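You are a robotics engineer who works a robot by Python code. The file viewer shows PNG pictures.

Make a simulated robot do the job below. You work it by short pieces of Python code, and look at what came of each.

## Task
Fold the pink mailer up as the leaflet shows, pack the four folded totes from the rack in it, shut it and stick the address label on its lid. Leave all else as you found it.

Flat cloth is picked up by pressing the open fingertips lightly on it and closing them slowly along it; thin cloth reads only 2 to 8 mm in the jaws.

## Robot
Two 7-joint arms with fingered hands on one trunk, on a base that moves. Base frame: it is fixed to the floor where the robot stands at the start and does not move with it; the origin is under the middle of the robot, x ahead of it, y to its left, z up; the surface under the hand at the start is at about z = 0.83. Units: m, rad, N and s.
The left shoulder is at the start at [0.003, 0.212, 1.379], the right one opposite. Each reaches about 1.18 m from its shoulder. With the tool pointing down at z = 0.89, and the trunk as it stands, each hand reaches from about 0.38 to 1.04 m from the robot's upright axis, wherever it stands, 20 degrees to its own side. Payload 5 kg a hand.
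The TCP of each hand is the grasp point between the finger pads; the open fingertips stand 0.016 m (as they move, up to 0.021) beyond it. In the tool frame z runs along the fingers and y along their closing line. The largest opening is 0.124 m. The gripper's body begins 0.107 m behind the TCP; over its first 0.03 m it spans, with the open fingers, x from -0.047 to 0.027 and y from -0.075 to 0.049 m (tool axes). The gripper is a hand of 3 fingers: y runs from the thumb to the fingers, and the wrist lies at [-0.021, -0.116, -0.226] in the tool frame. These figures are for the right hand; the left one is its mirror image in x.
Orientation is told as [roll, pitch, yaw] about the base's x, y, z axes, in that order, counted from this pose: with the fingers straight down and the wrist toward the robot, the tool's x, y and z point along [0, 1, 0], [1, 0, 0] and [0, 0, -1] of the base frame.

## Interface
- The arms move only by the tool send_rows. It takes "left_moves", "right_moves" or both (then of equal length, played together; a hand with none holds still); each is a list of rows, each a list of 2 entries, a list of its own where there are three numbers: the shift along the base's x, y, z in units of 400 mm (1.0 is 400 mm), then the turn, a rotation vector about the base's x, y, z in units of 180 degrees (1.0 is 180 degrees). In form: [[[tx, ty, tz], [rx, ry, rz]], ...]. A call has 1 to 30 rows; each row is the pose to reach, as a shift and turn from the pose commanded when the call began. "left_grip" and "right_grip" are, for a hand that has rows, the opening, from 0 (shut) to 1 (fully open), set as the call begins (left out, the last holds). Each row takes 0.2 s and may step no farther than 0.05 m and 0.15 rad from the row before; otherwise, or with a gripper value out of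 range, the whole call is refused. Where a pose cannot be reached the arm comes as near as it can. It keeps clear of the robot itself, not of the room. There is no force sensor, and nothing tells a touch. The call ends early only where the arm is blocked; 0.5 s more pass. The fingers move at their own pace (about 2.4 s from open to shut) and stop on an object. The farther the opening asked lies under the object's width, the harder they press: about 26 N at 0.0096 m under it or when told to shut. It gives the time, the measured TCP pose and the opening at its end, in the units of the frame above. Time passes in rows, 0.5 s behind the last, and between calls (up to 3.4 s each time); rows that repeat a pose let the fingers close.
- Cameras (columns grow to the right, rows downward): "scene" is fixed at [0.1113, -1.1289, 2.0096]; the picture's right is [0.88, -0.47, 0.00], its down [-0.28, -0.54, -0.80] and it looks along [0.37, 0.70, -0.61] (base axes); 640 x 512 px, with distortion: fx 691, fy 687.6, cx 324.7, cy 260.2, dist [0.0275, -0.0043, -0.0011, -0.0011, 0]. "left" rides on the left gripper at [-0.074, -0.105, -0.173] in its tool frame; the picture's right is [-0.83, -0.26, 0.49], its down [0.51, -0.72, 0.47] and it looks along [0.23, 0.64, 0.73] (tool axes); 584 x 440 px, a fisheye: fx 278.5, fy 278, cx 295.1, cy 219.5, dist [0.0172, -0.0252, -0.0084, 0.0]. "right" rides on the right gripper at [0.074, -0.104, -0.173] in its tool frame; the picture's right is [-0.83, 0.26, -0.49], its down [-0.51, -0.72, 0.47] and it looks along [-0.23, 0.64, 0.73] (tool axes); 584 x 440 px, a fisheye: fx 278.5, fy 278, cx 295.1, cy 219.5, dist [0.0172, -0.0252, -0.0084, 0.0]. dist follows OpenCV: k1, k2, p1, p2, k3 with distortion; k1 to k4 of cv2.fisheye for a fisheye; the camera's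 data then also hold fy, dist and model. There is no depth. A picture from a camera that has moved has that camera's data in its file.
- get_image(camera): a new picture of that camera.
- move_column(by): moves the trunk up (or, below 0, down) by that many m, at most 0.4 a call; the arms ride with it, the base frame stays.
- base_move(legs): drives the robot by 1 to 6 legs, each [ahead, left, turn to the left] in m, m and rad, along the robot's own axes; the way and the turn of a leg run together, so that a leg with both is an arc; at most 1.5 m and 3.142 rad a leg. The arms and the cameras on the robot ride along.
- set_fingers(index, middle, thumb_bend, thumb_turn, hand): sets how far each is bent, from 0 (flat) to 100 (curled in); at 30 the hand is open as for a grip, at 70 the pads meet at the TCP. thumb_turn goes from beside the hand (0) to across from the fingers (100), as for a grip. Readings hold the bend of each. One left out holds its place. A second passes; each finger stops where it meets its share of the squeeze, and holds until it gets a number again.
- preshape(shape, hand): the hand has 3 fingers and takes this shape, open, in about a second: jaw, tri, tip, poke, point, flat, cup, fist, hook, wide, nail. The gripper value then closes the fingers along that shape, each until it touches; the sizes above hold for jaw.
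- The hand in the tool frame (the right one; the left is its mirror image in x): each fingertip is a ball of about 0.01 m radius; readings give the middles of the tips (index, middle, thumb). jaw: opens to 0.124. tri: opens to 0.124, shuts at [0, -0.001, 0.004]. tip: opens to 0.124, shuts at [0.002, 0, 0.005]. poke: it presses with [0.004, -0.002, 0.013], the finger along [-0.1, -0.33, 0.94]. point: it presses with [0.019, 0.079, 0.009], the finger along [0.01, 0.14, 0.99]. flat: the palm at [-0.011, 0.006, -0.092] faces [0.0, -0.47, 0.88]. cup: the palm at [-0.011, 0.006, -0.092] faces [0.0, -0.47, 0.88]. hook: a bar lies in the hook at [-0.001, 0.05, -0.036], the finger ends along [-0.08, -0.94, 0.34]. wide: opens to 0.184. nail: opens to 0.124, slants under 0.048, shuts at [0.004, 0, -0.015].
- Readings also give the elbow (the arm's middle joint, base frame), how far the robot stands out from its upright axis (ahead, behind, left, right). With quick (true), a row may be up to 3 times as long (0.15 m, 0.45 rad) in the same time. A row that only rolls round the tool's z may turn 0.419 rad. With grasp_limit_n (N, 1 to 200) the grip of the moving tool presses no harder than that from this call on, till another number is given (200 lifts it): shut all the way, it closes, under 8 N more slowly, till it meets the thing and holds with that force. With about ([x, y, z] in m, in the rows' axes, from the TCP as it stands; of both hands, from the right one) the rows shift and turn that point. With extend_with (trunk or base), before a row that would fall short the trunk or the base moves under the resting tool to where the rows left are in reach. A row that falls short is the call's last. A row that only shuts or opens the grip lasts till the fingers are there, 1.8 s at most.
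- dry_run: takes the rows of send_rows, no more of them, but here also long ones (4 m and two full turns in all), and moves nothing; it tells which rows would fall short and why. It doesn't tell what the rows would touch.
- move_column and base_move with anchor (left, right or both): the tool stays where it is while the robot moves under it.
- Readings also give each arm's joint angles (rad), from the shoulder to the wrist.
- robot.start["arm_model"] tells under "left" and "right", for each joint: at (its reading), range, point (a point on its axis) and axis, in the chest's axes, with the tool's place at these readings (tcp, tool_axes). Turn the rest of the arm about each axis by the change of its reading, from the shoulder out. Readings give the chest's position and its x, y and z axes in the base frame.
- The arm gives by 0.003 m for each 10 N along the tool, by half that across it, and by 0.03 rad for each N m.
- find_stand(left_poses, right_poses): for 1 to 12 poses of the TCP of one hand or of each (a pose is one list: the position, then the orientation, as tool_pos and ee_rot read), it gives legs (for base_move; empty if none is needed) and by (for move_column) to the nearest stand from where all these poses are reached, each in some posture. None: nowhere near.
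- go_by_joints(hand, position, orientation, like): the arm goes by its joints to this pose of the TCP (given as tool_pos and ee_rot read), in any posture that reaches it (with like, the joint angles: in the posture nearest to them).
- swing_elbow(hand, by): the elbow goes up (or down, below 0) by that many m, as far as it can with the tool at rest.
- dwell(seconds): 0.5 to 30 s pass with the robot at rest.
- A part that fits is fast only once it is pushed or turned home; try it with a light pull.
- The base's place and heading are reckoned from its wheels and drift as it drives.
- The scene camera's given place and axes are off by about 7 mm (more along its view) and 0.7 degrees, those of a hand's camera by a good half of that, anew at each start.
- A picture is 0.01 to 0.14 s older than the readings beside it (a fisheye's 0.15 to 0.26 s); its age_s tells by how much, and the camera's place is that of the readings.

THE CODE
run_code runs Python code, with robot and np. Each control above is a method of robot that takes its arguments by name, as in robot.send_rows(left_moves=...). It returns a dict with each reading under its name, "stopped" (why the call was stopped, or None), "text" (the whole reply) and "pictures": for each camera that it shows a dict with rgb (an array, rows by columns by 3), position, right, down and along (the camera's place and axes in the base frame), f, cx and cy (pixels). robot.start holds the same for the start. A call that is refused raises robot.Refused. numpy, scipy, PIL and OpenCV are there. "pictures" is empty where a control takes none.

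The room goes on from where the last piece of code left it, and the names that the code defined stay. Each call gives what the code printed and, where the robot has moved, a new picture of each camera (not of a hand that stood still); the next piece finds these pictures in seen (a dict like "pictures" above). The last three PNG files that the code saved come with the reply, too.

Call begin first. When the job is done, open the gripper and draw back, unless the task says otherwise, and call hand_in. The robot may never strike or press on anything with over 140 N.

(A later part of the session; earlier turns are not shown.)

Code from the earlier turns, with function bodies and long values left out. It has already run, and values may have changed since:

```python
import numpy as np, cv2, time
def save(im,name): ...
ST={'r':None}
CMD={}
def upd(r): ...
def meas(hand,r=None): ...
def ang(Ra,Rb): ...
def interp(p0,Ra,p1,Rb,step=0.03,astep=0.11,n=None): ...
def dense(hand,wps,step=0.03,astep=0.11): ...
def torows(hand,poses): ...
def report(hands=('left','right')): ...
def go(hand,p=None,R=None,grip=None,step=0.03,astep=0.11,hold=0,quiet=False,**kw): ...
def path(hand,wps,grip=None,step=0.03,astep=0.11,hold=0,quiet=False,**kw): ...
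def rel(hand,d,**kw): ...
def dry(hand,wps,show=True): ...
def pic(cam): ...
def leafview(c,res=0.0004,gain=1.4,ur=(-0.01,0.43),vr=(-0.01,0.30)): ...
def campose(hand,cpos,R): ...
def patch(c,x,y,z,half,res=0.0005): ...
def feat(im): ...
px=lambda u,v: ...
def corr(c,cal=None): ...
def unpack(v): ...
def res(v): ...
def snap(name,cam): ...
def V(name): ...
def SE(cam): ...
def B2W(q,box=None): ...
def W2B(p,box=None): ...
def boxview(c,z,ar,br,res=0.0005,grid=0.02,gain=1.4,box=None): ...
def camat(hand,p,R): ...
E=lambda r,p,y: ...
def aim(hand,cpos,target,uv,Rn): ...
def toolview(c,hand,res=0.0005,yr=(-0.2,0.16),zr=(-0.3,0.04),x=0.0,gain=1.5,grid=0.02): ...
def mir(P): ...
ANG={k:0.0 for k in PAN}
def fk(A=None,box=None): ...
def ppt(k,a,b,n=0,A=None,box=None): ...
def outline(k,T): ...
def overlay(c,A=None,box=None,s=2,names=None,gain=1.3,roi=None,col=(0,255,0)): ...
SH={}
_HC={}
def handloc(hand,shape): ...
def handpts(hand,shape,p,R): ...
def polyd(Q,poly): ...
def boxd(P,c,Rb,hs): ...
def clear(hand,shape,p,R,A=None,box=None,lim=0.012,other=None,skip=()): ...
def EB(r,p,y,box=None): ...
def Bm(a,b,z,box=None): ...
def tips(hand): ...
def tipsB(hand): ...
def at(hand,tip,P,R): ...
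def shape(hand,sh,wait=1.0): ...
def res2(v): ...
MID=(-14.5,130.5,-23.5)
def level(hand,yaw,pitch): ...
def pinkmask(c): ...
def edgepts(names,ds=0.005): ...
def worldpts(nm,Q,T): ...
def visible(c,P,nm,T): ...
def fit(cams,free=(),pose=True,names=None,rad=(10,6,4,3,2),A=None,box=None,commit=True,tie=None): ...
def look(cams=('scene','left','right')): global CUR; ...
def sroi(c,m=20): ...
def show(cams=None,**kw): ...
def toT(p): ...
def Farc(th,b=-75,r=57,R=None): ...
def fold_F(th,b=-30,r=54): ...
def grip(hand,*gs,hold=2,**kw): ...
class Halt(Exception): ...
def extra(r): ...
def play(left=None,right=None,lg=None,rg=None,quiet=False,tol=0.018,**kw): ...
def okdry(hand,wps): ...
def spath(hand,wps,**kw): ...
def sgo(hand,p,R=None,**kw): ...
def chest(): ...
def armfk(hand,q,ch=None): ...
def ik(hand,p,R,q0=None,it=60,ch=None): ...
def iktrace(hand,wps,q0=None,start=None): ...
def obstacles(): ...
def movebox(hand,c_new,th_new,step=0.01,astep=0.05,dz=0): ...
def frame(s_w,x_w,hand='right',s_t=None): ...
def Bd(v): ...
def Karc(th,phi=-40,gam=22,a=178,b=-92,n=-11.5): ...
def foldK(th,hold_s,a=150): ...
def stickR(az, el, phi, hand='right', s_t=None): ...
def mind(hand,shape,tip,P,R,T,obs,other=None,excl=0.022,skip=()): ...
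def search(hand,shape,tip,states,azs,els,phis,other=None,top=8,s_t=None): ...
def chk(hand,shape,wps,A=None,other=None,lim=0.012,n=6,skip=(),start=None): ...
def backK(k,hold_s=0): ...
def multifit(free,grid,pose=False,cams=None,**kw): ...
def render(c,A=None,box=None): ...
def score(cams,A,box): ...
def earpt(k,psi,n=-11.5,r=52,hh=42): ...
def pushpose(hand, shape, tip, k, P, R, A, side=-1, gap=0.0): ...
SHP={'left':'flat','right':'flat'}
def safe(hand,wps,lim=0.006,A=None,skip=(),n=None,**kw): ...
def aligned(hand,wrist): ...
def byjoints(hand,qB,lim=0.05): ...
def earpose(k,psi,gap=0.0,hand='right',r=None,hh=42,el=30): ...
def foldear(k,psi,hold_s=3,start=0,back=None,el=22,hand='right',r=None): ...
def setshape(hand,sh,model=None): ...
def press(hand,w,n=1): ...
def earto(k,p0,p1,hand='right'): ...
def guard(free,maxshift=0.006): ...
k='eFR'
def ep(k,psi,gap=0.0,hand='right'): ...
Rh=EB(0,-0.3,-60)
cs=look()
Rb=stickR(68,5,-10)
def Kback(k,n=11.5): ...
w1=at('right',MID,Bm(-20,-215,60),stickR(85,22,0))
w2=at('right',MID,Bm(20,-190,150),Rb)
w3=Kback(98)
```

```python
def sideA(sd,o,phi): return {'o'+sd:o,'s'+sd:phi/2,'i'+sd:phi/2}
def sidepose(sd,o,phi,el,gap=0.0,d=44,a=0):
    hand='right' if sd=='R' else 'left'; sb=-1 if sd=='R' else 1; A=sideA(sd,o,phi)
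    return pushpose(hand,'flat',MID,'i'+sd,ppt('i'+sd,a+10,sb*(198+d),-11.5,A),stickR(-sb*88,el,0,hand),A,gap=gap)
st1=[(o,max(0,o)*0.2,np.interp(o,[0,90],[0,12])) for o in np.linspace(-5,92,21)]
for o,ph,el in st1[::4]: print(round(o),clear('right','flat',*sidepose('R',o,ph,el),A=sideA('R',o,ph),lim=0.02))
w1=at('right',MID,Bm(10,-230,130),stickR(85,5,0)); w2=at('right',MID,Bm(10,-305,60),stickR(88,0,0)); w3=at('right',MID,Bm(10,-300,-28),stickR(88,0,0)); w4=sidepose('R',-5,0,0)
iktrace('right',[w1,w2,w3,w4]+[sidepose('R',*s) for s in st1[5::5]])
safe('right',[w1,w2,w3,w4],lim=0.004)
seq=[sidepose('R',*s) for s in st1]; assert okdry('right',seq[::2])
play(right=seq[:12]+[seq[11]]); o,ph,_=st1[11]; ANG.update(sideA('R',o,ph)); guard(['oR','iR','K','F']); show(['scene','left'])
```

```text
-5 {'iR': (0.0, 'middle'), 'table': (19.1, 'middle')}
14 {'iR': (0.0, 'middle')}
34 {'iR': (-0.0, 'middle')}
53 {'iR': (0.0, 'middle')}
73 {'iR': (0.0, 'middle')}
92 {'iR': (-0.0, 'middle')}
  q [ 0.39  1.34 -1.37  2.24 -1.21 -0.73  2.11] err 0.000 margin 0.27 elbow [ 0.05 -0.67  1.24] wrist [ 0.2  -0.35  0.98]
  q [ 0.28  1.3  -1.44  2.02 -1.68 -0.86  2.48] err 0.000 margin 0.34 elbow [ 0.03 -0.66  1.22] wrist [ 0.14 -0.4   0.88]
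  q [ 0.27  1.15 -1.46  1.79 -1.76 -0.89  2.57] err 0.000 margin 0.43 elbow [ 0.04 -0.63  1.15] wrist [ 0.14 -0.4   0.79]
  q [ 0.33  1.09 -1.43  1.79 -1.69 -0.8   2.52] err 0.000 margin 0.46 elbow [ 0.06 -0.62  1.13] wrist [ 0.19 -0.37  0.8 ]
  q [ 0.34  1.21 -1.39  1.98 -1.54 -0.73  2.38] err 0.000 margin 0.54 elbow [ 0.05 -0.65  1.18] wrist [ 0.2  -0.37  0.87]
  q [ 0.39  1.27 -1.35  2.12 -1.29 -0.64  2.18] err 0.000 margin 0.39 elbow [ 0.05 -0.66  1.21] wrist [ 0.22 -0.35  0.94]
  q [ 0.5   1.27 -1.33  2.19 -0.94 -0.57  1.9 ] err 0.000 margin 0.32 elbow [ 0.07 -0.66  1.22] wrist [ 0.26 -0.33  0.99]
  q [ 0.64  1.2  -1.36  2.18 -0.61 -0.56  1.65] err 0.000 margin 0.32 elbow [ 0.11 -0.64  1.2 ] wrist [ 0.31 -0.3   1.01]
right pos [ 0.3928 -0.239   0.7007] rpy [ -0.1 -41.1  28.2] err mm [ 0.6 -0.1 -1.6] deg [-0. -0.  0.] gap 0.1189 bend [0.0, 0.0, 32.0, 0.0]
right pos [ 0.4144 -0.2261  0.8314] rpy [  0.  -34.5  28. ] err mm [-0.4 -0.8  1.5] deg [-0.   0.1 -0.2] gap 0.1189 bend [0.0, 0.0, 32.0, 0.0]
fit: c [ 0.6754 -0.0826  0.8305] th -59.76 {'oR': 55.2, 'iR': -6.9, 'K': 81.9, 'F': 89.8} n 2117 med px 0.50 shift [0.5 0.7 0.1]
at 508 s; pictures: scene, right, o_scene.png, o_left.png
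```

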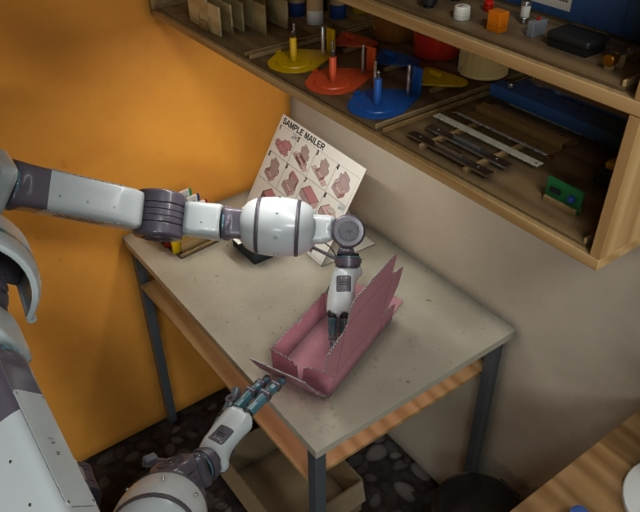

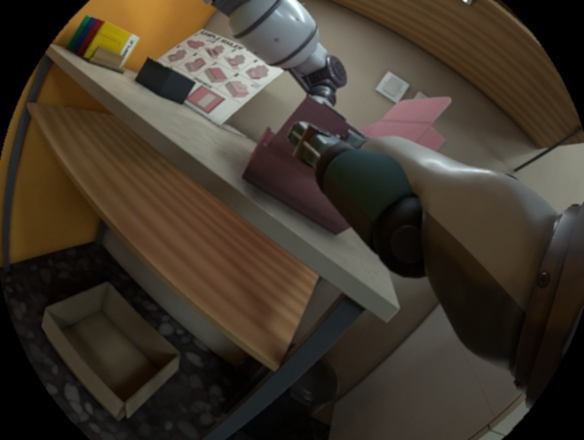

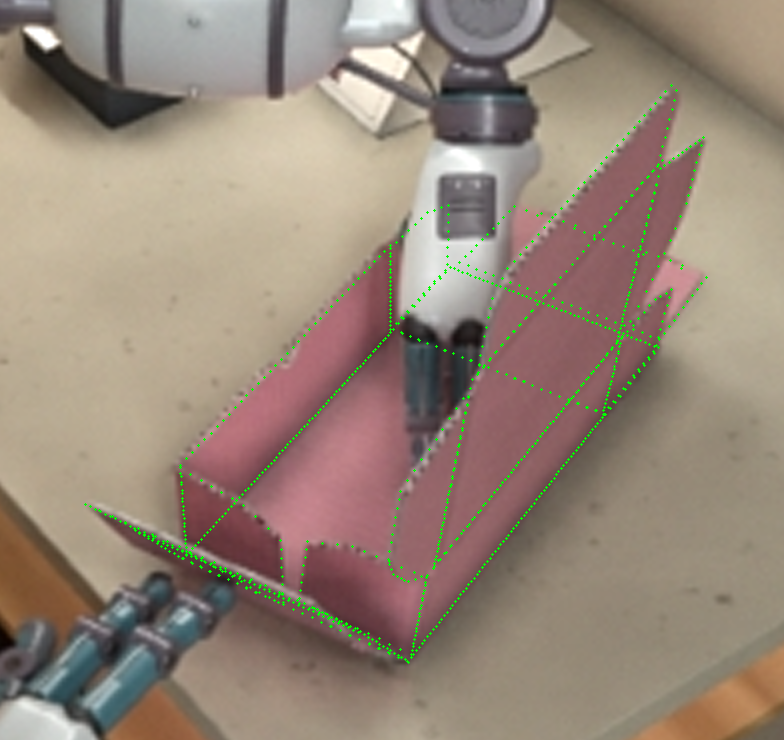

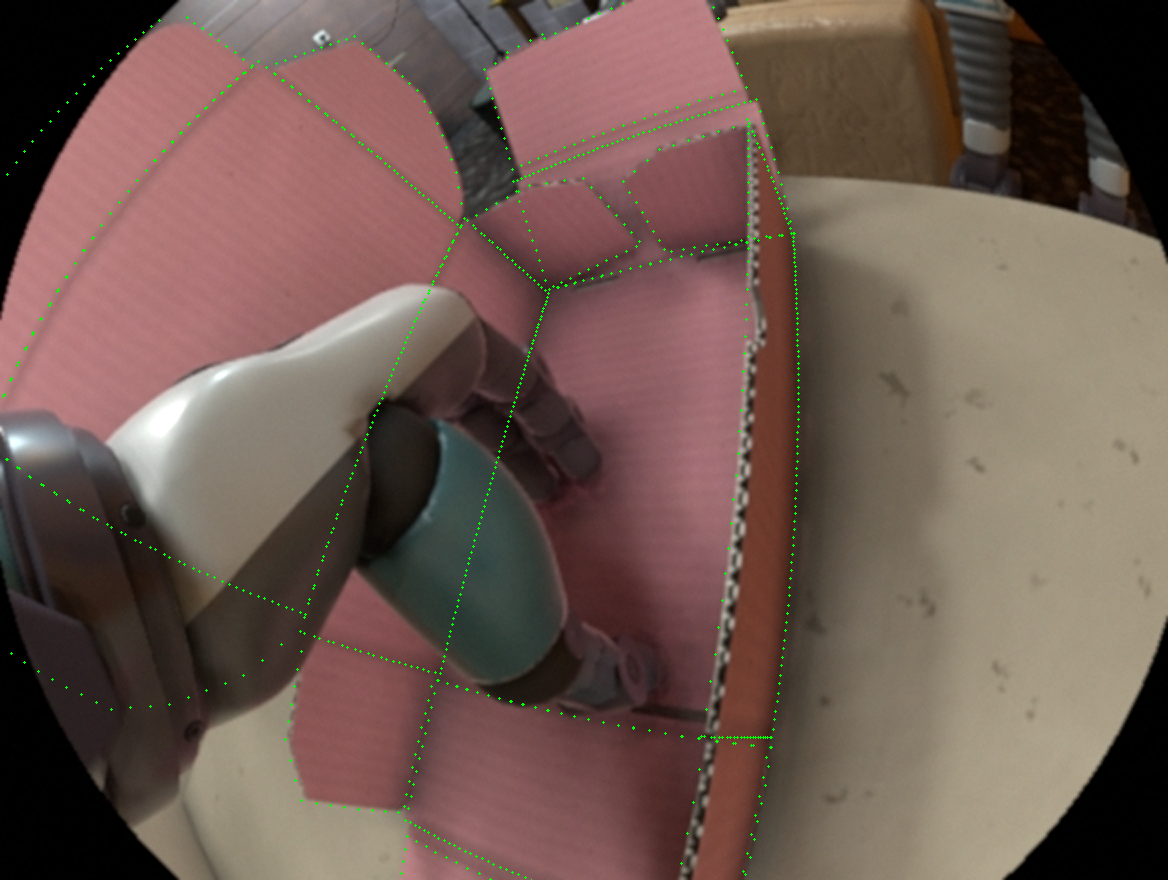

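```python
play(right=seq[12:]+[seq[-1]]); ANG.update(sideA('R',92,15)); guard(['oR','iR','K','F','eFR','eKR']); print(ST['r']['right_fingertips']); show(['scene','left'])
```

```text
right pos [ 0.4884 -0.1819  0.8735] rpy [  0.1 -29.2  28.1] err mm [0.  0.4 1.2] deg [ 0.1 -0.  -0. ] gap 0.1189 bend [0.0, 0.0, 32.0, 0.0]
fit: c [ 0.6744 -0.0834  0.8305] th -59.75 {'oR': 92.8, 'iR': 15.3, 'K': 81.7, 'F': 89.7, 'eFR': 77.9, 'eKR': 89.8} n 1942 med px 0.50 shift [-1.1 -0.8  0. ]
[[0.0164, 0.1182, -0.0291], [-0.0153, 0.1314, -0.0239], [0.0525, 0.0688, -0.0583]]
at 510 s; pictures: scene, right, o_scene.png, o_left.png
```

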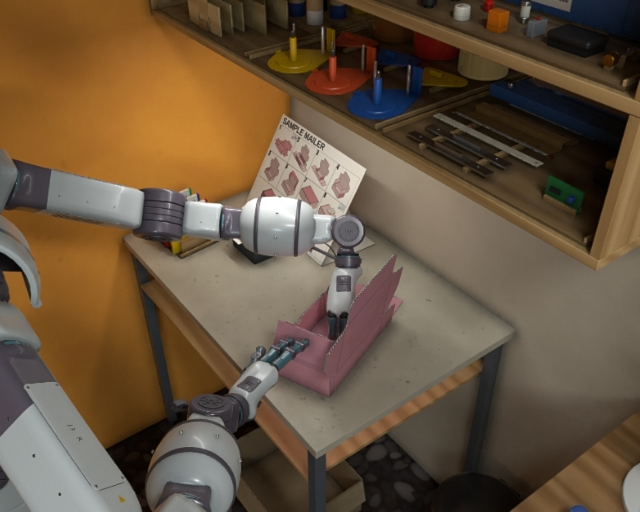

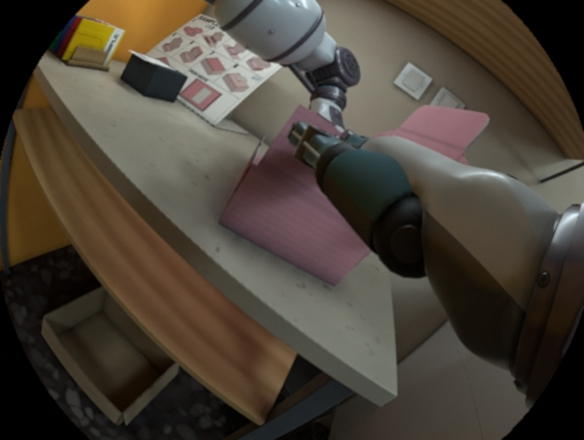

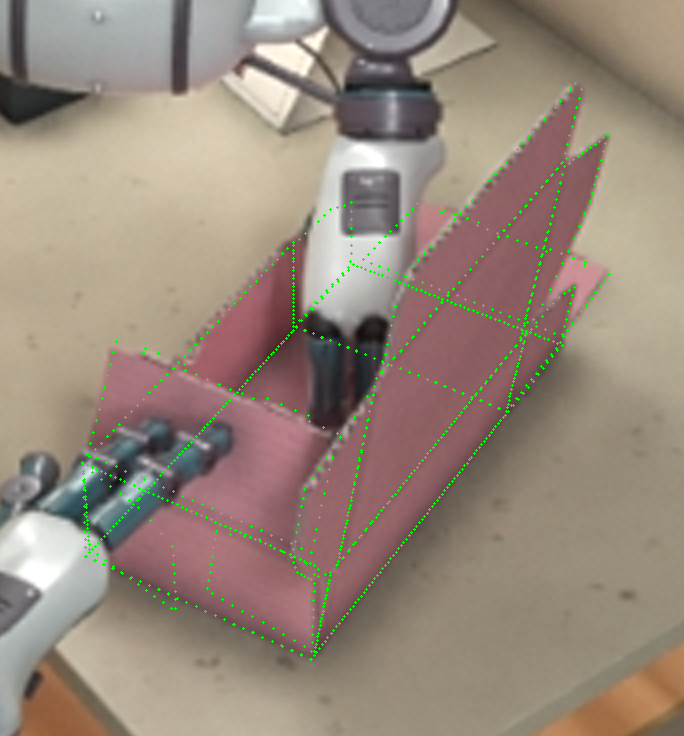

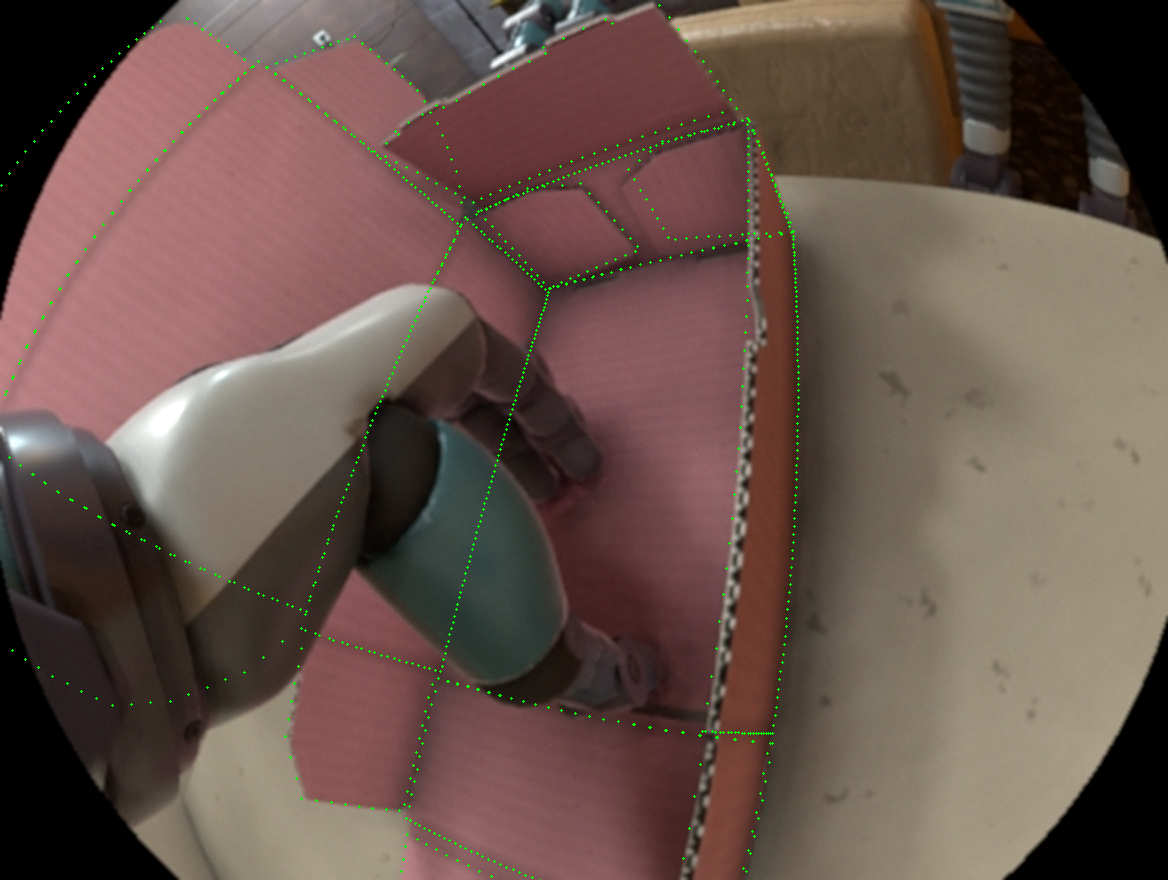

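```python
ANG.update(eFR=89,eKR=89)
elf=lambda ph: np.interp(ph,[18,90,135],[12,38,66])
oth=(SHP['left'],*meas('left'))
for ph in (40,85,110,135): print(ph,clear('right','flat',*sidepose('R',92,ph,elf(ph)),A=sideA('R',92,ph),other=oth,lim=0.02))
def rollto(sd,p0,p1,o=92):
    hand='right' if sd=='R' else 'left'
    seq=[sidepose(sd,o,ph,elf(ph)) for ph in np.linspace(p0,p1,int(abs(p1-p0)/6)+2)][1:]; assert okdry(hand,seq[::2]+[seq[-1]])
    play(**{hand:seq+[seq[-1]]}); ANG.update(sideA(sd,o,p1))
rollto('R',18.4,82); guard(['oR','sR','iR','K','F']); print(ST['r']['right_fingertips'])
save(overlay(CUR['left'],roi=(170,0,450,200),s=4),'b'); show(['scene'])
```

```text
40 {'iR': (-0.0, 'middle')}
85 {'iR': (-0.0, 'middle')}
110 {'sR': (18.2, 'index'), 'iR': (-0.0, 'middle')}
135 {'sR': (12.6, 'index'), 'iR': (0.0, 'middle')}
right pos [ 0.5025 -0.1732  0.8876] rpy [-0.3 -6.4 28.1] err mm [ 0.7  0.5 -0.8] deg [-0.1 -0.5 -0.2] gap 0.1189 bend [0.0, 0.0, 32.0, 0.0]
fit: c [ 0.6732 -0.0847  0.8305] th -59.84 {'oR': 91.4, 'sR': 46.8, 'iR': 32.1, 'K': 83.0, 'F': 89.2} n 1966 med px 0.48 shift [-1.2 -1.3 -0.1]
[[0.0164, 0.1182, -0.0291], [-0.0153, 0.1314, -0.0239], [0.0525, 0.0688, -0.0583]]
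at 513 s; pictures: scene, right, b.png, o_scene.png
```

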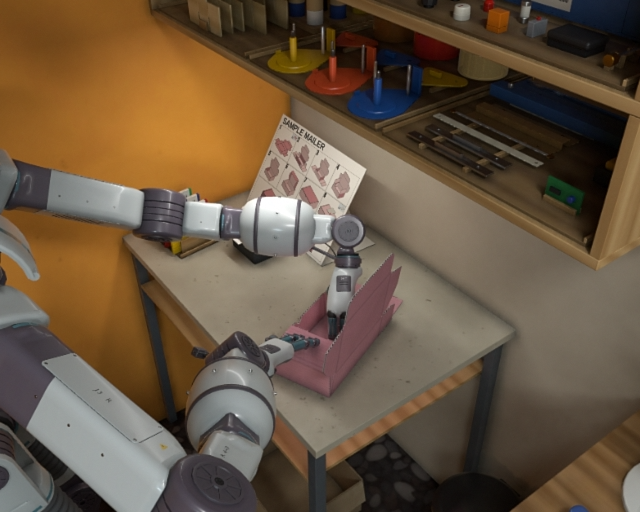

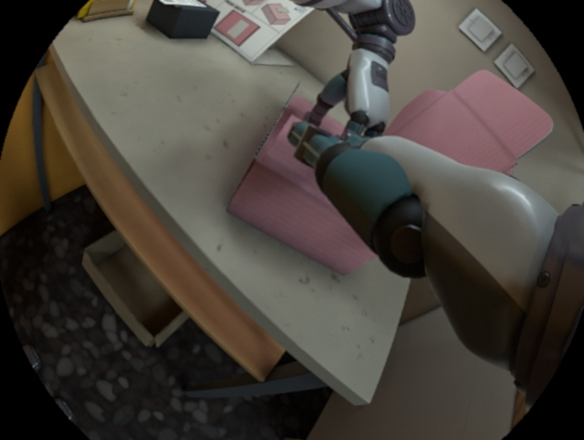

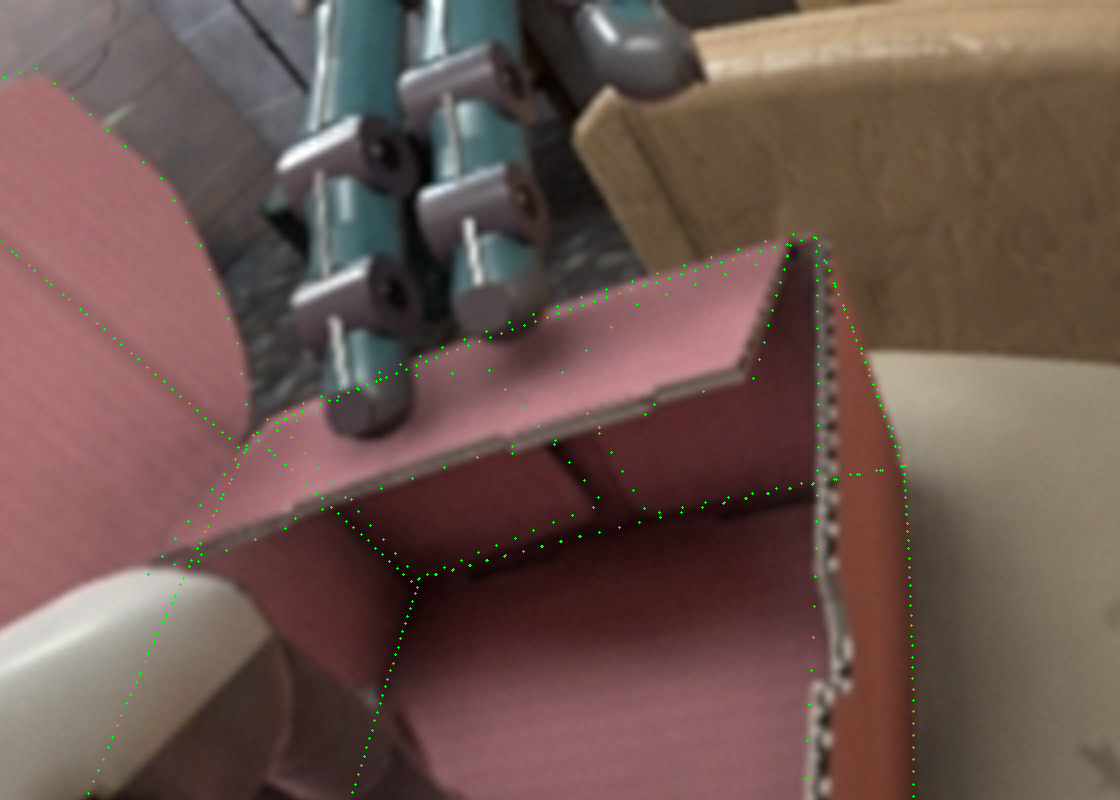

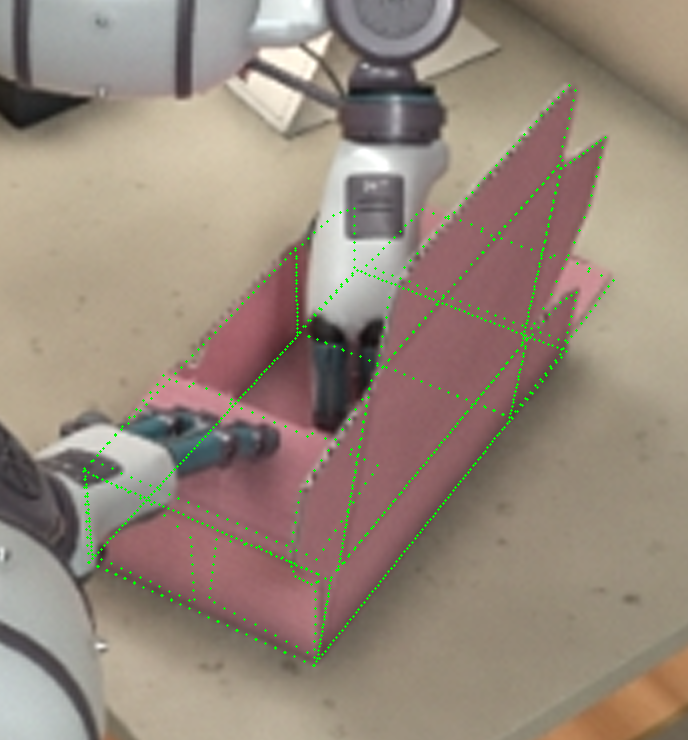

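```python
elf=lambda ph: np.interp(ph,[18,90,140],[12,38,60])
print(clear('right','flat',*sidepose('R',92,136,elf(136)),A=sideA('R',92,136),other=oth,lim=0.02))
rollto('R',82,110); guard(['oR','sR','iR','K','F'])
rollto('R',110,136); guard(['oR','sR','iR','K','F']); print(ST['r']['right_fingertips'])
save(overlay(CUR['left'],roi=(170,0,450,200),s=4),'b'); show(['scene'])
```

```text
{'eFR': (17.8, 'index'), 'oR': (13.8, 'index'), 'sR': (6.4, 'index'), 'iR': (0.0, 'middle')}
right pos [ 0.4992 -0.1747  0.8914] rpy [-0.2  5.  28.2] err mm [-0.2  0.5 -0.4] deg [ 0.2 -0.7  0.1] gap 0.1189 bend [0.0, 0.0, 32.0, 0.0]
fit: c [ 0.6729 -0.0846  0.8305] th -59.75 {'oR': 91.5, 'sR': 51.9, 'iR': 55.2, 'K': 84.5, 'F': 89.5} n 2085 med px 0.49 shift [-0.3  0.1  0.1]
right pos [ 0.4944 -0.1786  0.8986] rpy [ 0.2 16.5 28.4] err mm [ 0.1 -0.4  1. ] deg [ 0.5 -0.5  0. ] gap 0.1189 bend [0.0, 0.0, 32.0, 0.0]
fit: c [ 0.6736 -0.0847  0.8305] th -59.81 {'oR': 92.8, 'sR': 60.5, 'iR': 66.5, 'K': 86.0, 'F': 89.3} n 2042 med px 0.46 shift [ 0.7 -0.1 -0.1]
[[0.0164, 0.1182, -0.0291], [-0.0157, 0.1309, -0.024], [0.0525, 0.0688, -0.0583]]
at 517 s; pictures: scene, right, b.png, o_scene.png
```

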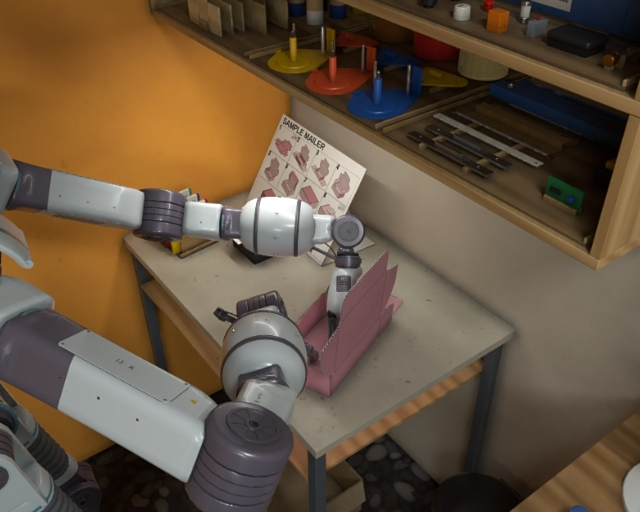

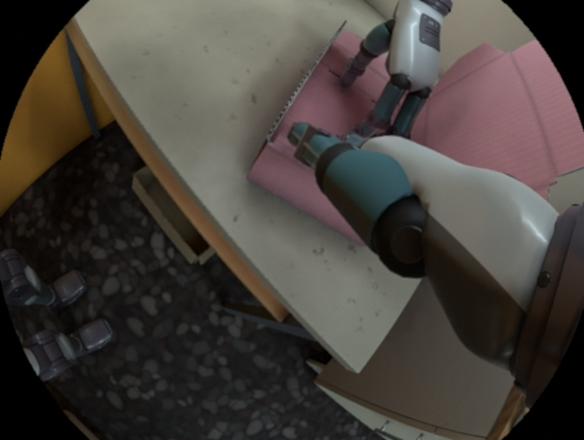

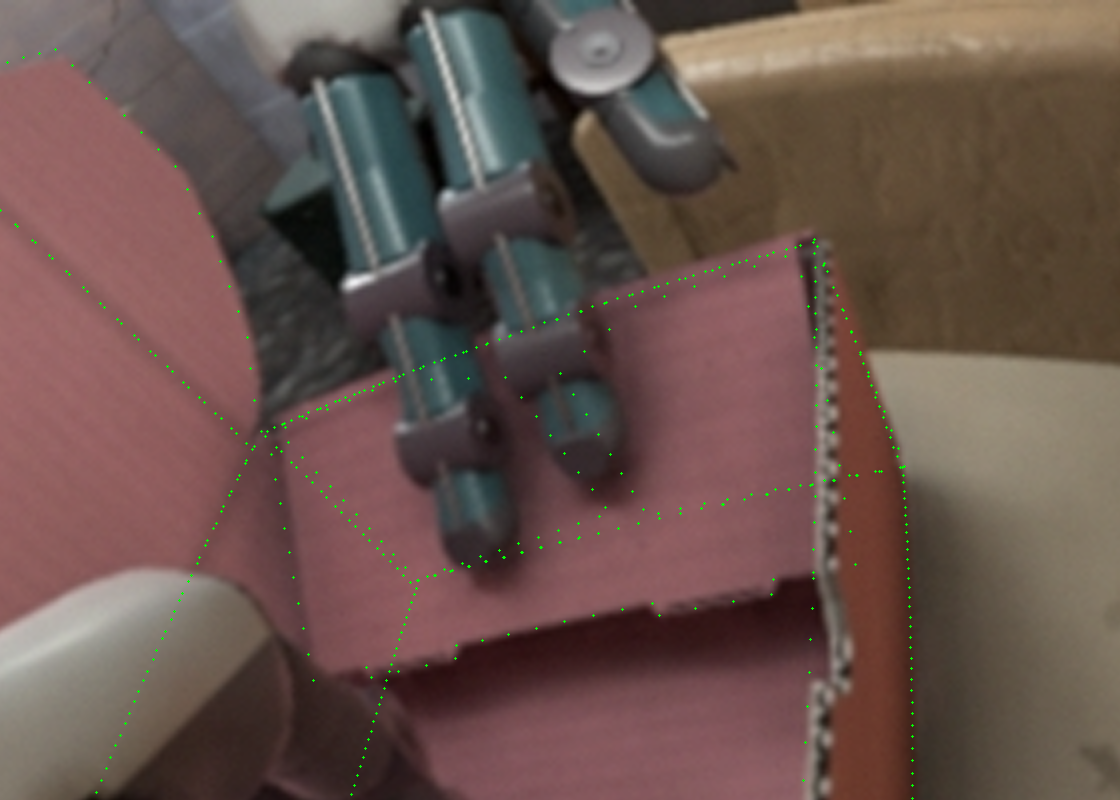

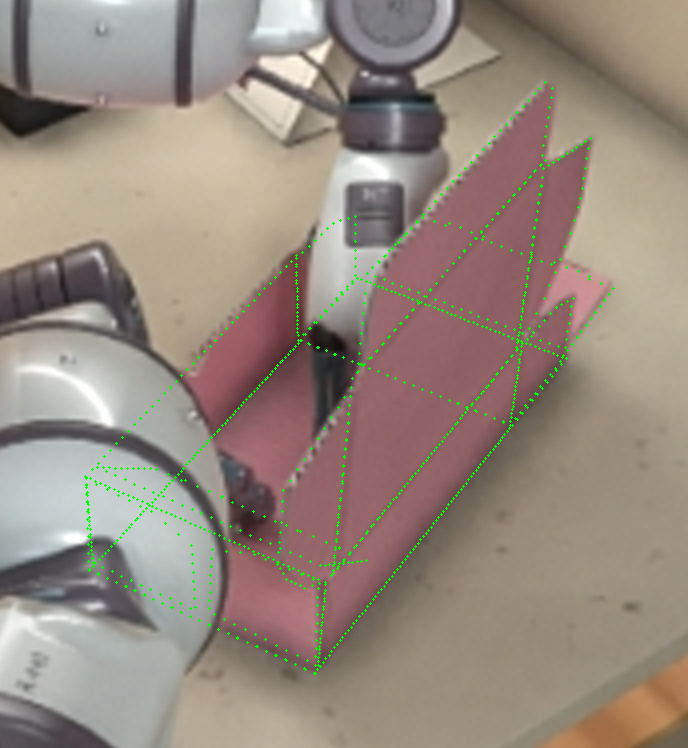

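```python
upd(robot.dwell(seconds=8))
rollto('R',136,80)
safe('right',[(CMD['right'][0]+Bd([0,-0.01,0.05]),None)],lim=-0.02,quiet=True)
look(); ANG.update(sideA('R',70,95))
multifit(['oR','iR'],[(60,72,84),(30,45,60)]); fit(list(CUR.values()),free=['oR','sR','iR','K','F'],rad=(5,3,2)); show(['scene','left','right'])
```

```text
right pos [ 0.4998 -0.175   0.8894] rpy [ 0.1 -6.6 28.4] err mm [-1.  -0.1  1.1] deg [0.1 0.1 0.2] gap 0.1189 bend [0.0, 1.0, 32.0, 0.0]
score 1.536 {'oR': 68.6, 'iR': 56.8}
score 1.534 {'oR': 76.1, 'iR': 61.9}
score 1.534 {'oR': 69.8, 'iR': 48.3}
fit: c [ 0.6738 -0.0847  0.8305] th -59.90 {'oR': 68.7, 'sR': 60.9, 'iR': 40.9, 'K': 85.9, 'F': 89.2} n 2073 med px 0.47 shift [ 0.2  0.  -0.1]
at 528 s; pictures: scene, right, o_scene.png, o_left.png, o_right.png
```

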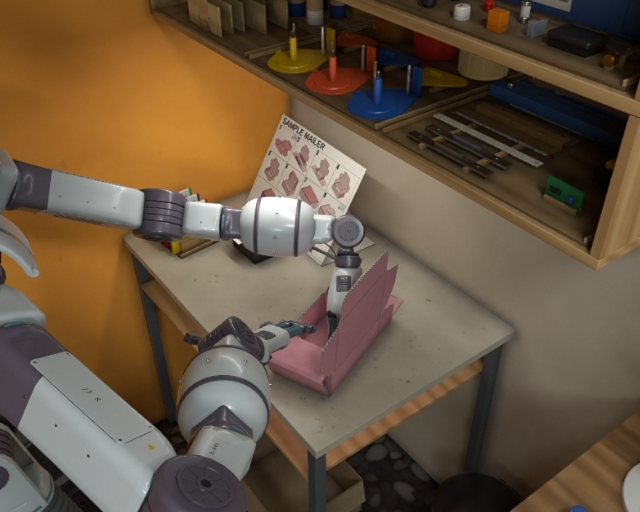

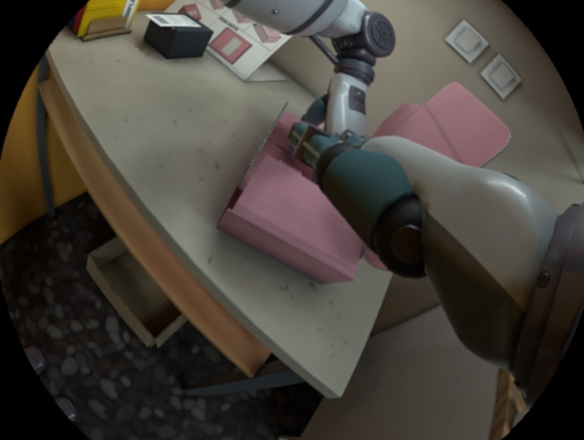

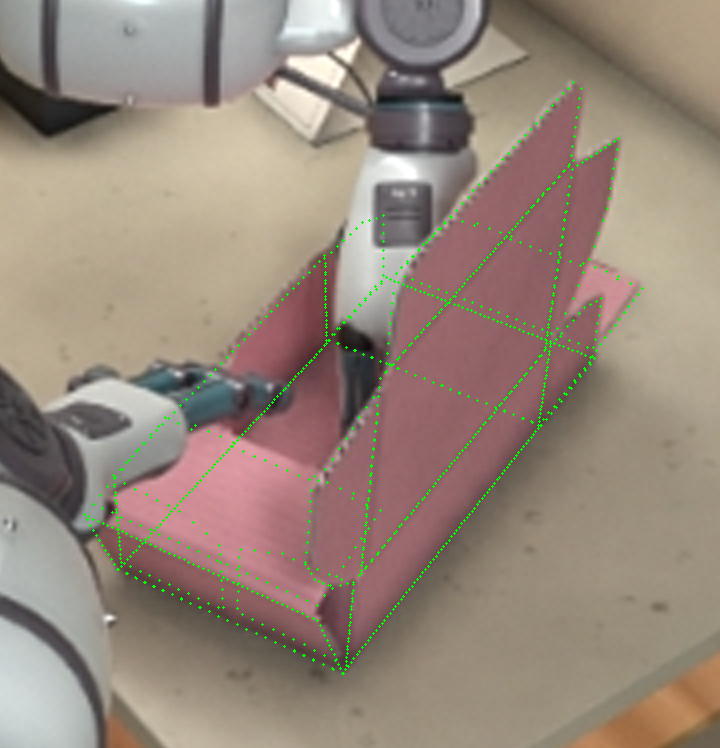

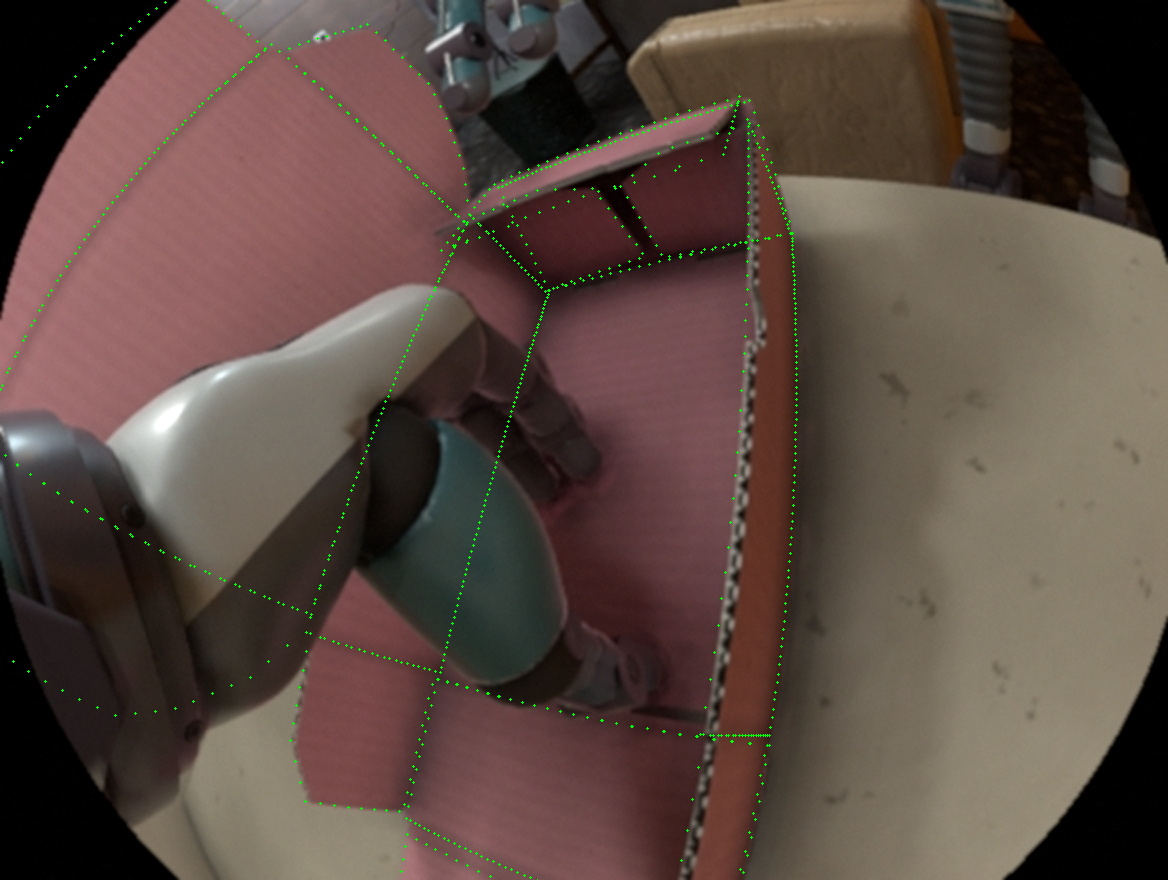

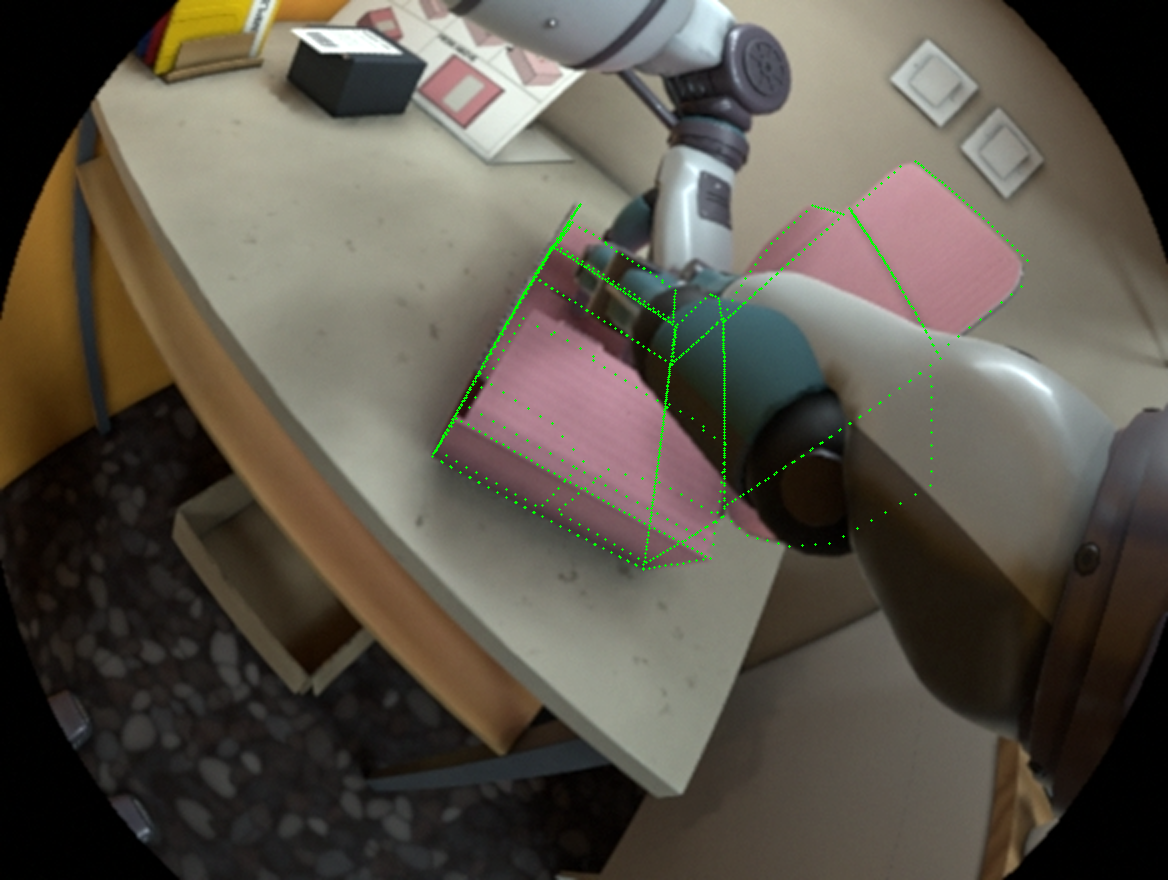

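```python
ANG.update(oR=69,sR=52,iR=43)
Rj=lambda pitch,sd='R': EB(0,pitch,90 if sd=='R' else -90)
free_=(Bm(0,-215,165),Rj(-35))
for sh in ('flat','jaw','shut'): print(clear('right',sh,*free_,other=oth,lim=0.04))
safe('right',[free_],lim=0.01)
setshape('right','jaw'); grip('right',0.7,0.45,0.25,0.08)
def fingers(hand,wait=0.7,**kw):
    upd(robot.set_fingers(hand=hand,**kw))
    if wait: upd(robot.dwell(seconds=wait))
    print(hand,kw,ST['r'][hand+'_bend'],ST['r'][hand+'_fingertips'],extra(ST['r']))
fingers('right',index=38,middle=38)
def mixshape(name,yf,base='shut'):
    J4={'index':[(10,42,-95,10),(9,60,-37,11),(9,67,-8,10),(9,71,4,10)],'middle':SH['jaw']['middle']}
    d={}
    for k in ('index','middle'):
        S3=np.array([SH['shut'][k],SH['half'][k],J4[k]],float)
        d[k]=[tuple(np.interp(yf,[10,41,71.5],S3[:,i,j]) for j in range(4)) for i in range(4)]
    d['thumb']=[(10,-33,-120,15),(4,-33,-58,16),(0,-22,-15,11),(0,-15,4,10)]
    SH[name]=d
    for h_ in ('left','right'): _HC.pop((h_,name),None)
mixshape('roll',59); SHP['right']='roll'
THB=(0,-15,4)
def rollpose(sd,b,z,pitch,a=-3):
    return at('right' if sd=='R' else 'left',THB,Bm(a,b*(-1 if sd=='R' else 1),z),Rj(pitch,sd))
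print(clear('right','roll',*rollpose('R',165,40,-52),other=oth,lim=0.02))
for pit,ph in ((-50,90),(-30,105),(-15,120),(0,135)): print(pit,clear('right','roll',*rollpose('R',129.5,40,pit),A=sideA('R',90,ph),other=oth,lim=0.02))
iktrace('right',[rollpose('R',165,40,-52),rollpose('R',129.5,40,-52),rollpose('R',129.5,40,0)])
```

```text
{}
{}
{}
right pos [ 0.4874 -0.1924  0.9966] rpy [ -0.1 -35.2  30.3] err mm [-0.4  0.1  1.1] deg [ 0.  -0.3  0.1] gap 0.1189 bend [0.0, 1.0, 32.0, 0.0]
right jaw [31.0, 30.0, 32.0, 97.0] [[0.0083, 0.0702, 0.0055], [-0.0161, 0.0711, 0.0049], [0.0003, -0.0725, 0.0019]]
right gap 0.0086 [70.0, 69.0, 68.0, 100.0] [[0.0081, 0.0103, 0.0039], [-0.0155, 0.0126, 0.0041], [0.0008, -0.0093, 0.0016]]
right {'index': 38, 'middle': 38} [38.0, 38.0, 67.0, 100.0] [[0.0089, 0.0586, 0.0056], [-0.0158, 0.0596, 0.0048], [-0.0001, -0.0164, 0.0038]] []
{'oR': (19.0, 'thumb'), 'sR': (20.0, 'index'), 'iR': (5.2, 'middle')}
-50 {'eKR': (6.2, 'thumb'), 'eFR': (3.0, 'thumb'), 'oR': (0.6, 'thumb'), 'iR': (6.6, 'index')}
-30 {'eKR': (6.2, 'thumb'), 'eFR': (3.0, 'thumb'), 'oR': (0.6, 'thumb'), 'iR': (-0.3, 'middle')}
-15 {'eKR': (6.2, 'thumb'), 'eFR': (3.0, 'thumb'), 'oR': (0.6, 'thumb'), 'sR': (16.0, 'thumb'), 'iR': (-0.2, 'middle'), 'other': (38.6, 'middle-index')}
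0 {'eKR': (6.2, 'thumb'), 'eFR': (3.0, 'thumb'), 'oR': (0.6, 'thumb'), 'sR': (8.4, 'thumb'), 'iR': (2.2, 'index'), 'other': (28.9, 'middle-index')}
  q [ 0.53  1.09 -1.3   1.99 -1.5  -0.66  2.36] err 0.000 margin 0.23 elbow [ 0.11 -0.62  1.15] wrist [ 0.33 -0.31  0.93]
  q [ 0.57  1.03 -1.28  1.94 -1.45 -0.62  2.33] err 0.000 margin 0.57 elbow [ 0.13 -0.6   1.14] wrist [ 0.36 -0.29  0.93]
  q [ 1.42  0.93 -1.89  2.    0.58 -0.72  1.02] err 0.000 margin 0.45 elbow [ 0.3  -0.57  1.29] wrist [ 0.48 -0.22  1.1 ]
at 541 s; pictures: scene, right
```

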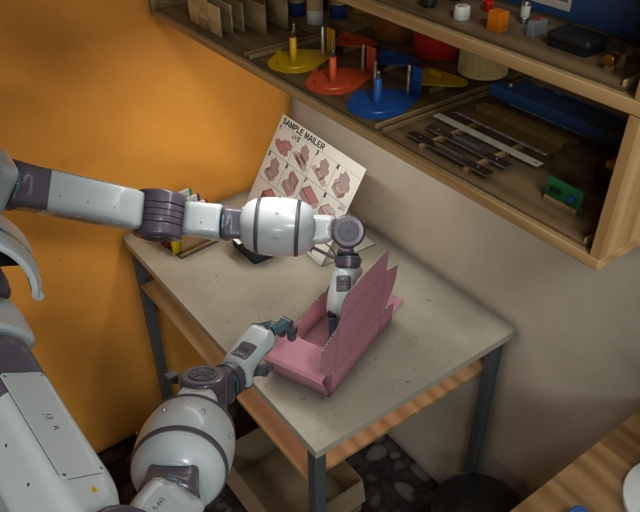

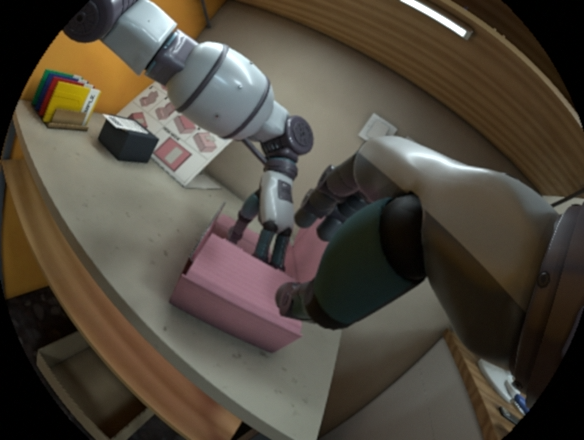

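```python
safe('right',[rollpose('R',180,70,-52),rollpose('R',168,42,-52)],lim=0.002,quiet=True)
path('right',[rollpose('R',132,42,-52)],step=0.006,quiet=True)
ANG.update(oR=90,sR=52,iR=43); guard(['oR','iR','K','F'])
spath('right',[rollpose('R',131,41,-28)],step=0.008,astep=0.05,quiet=True)
fingers('right',index=48,middle=48)
spath('right',[rollpose('R',130,39,-5)],step=0.008,astep=0.05)
ANG.update(oR=90,sR=68,iR=70); guard(['oR','sR','iR','K','F']); print(tipsB('right'))
save(overlay(CUR['left'],roi=(170,0,450,200),s=4),'b'); show(['right'])
```

```text
fit: c [ 0.6733 -0.0851  0.8305] th -59.95 {'oR': 87.9, 'iR': 37.4, 'K': 85.8, 'F': 89.2} n 1610 med px 0.49 shift [-0.5 -0.4 -0.1]
right {'index': 48, 'middle': 48} [52.0, 52.0, 67.0, 100.0] [[0.0082, 0.0367, 0.0051], [-0.0152, 0.0369, 0.0066], [0.0008, -0.0172, 0.0035]] []
right pos [ 0.5724 -0.1404  0.8751] rpy [-0.1 -5.4 29.9] err mm [ 0.5 -0.1  0.3] deg [ 0.1 -0.4 -0.2] gap 0.0442 bend [49.0, 49.0, 67.0, 100.0]
fit: c [ 0.673  -0.0837  0.8305] th -59.67 {'oR': 89.1, 'sR': 89.2, 'iR': 47.4, 'K': 85.9, 'F': 89.9} n 1889 med px 0.49 shift [-0.3  1.4  0.3]
[[  -9.9  -72.1   44.2]
 [  14.3  -72.3   43.9]
 [  -1.4 -131.6   38.9]]
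at 551 s; pictures: scene, right, b.png, o_right.png
```

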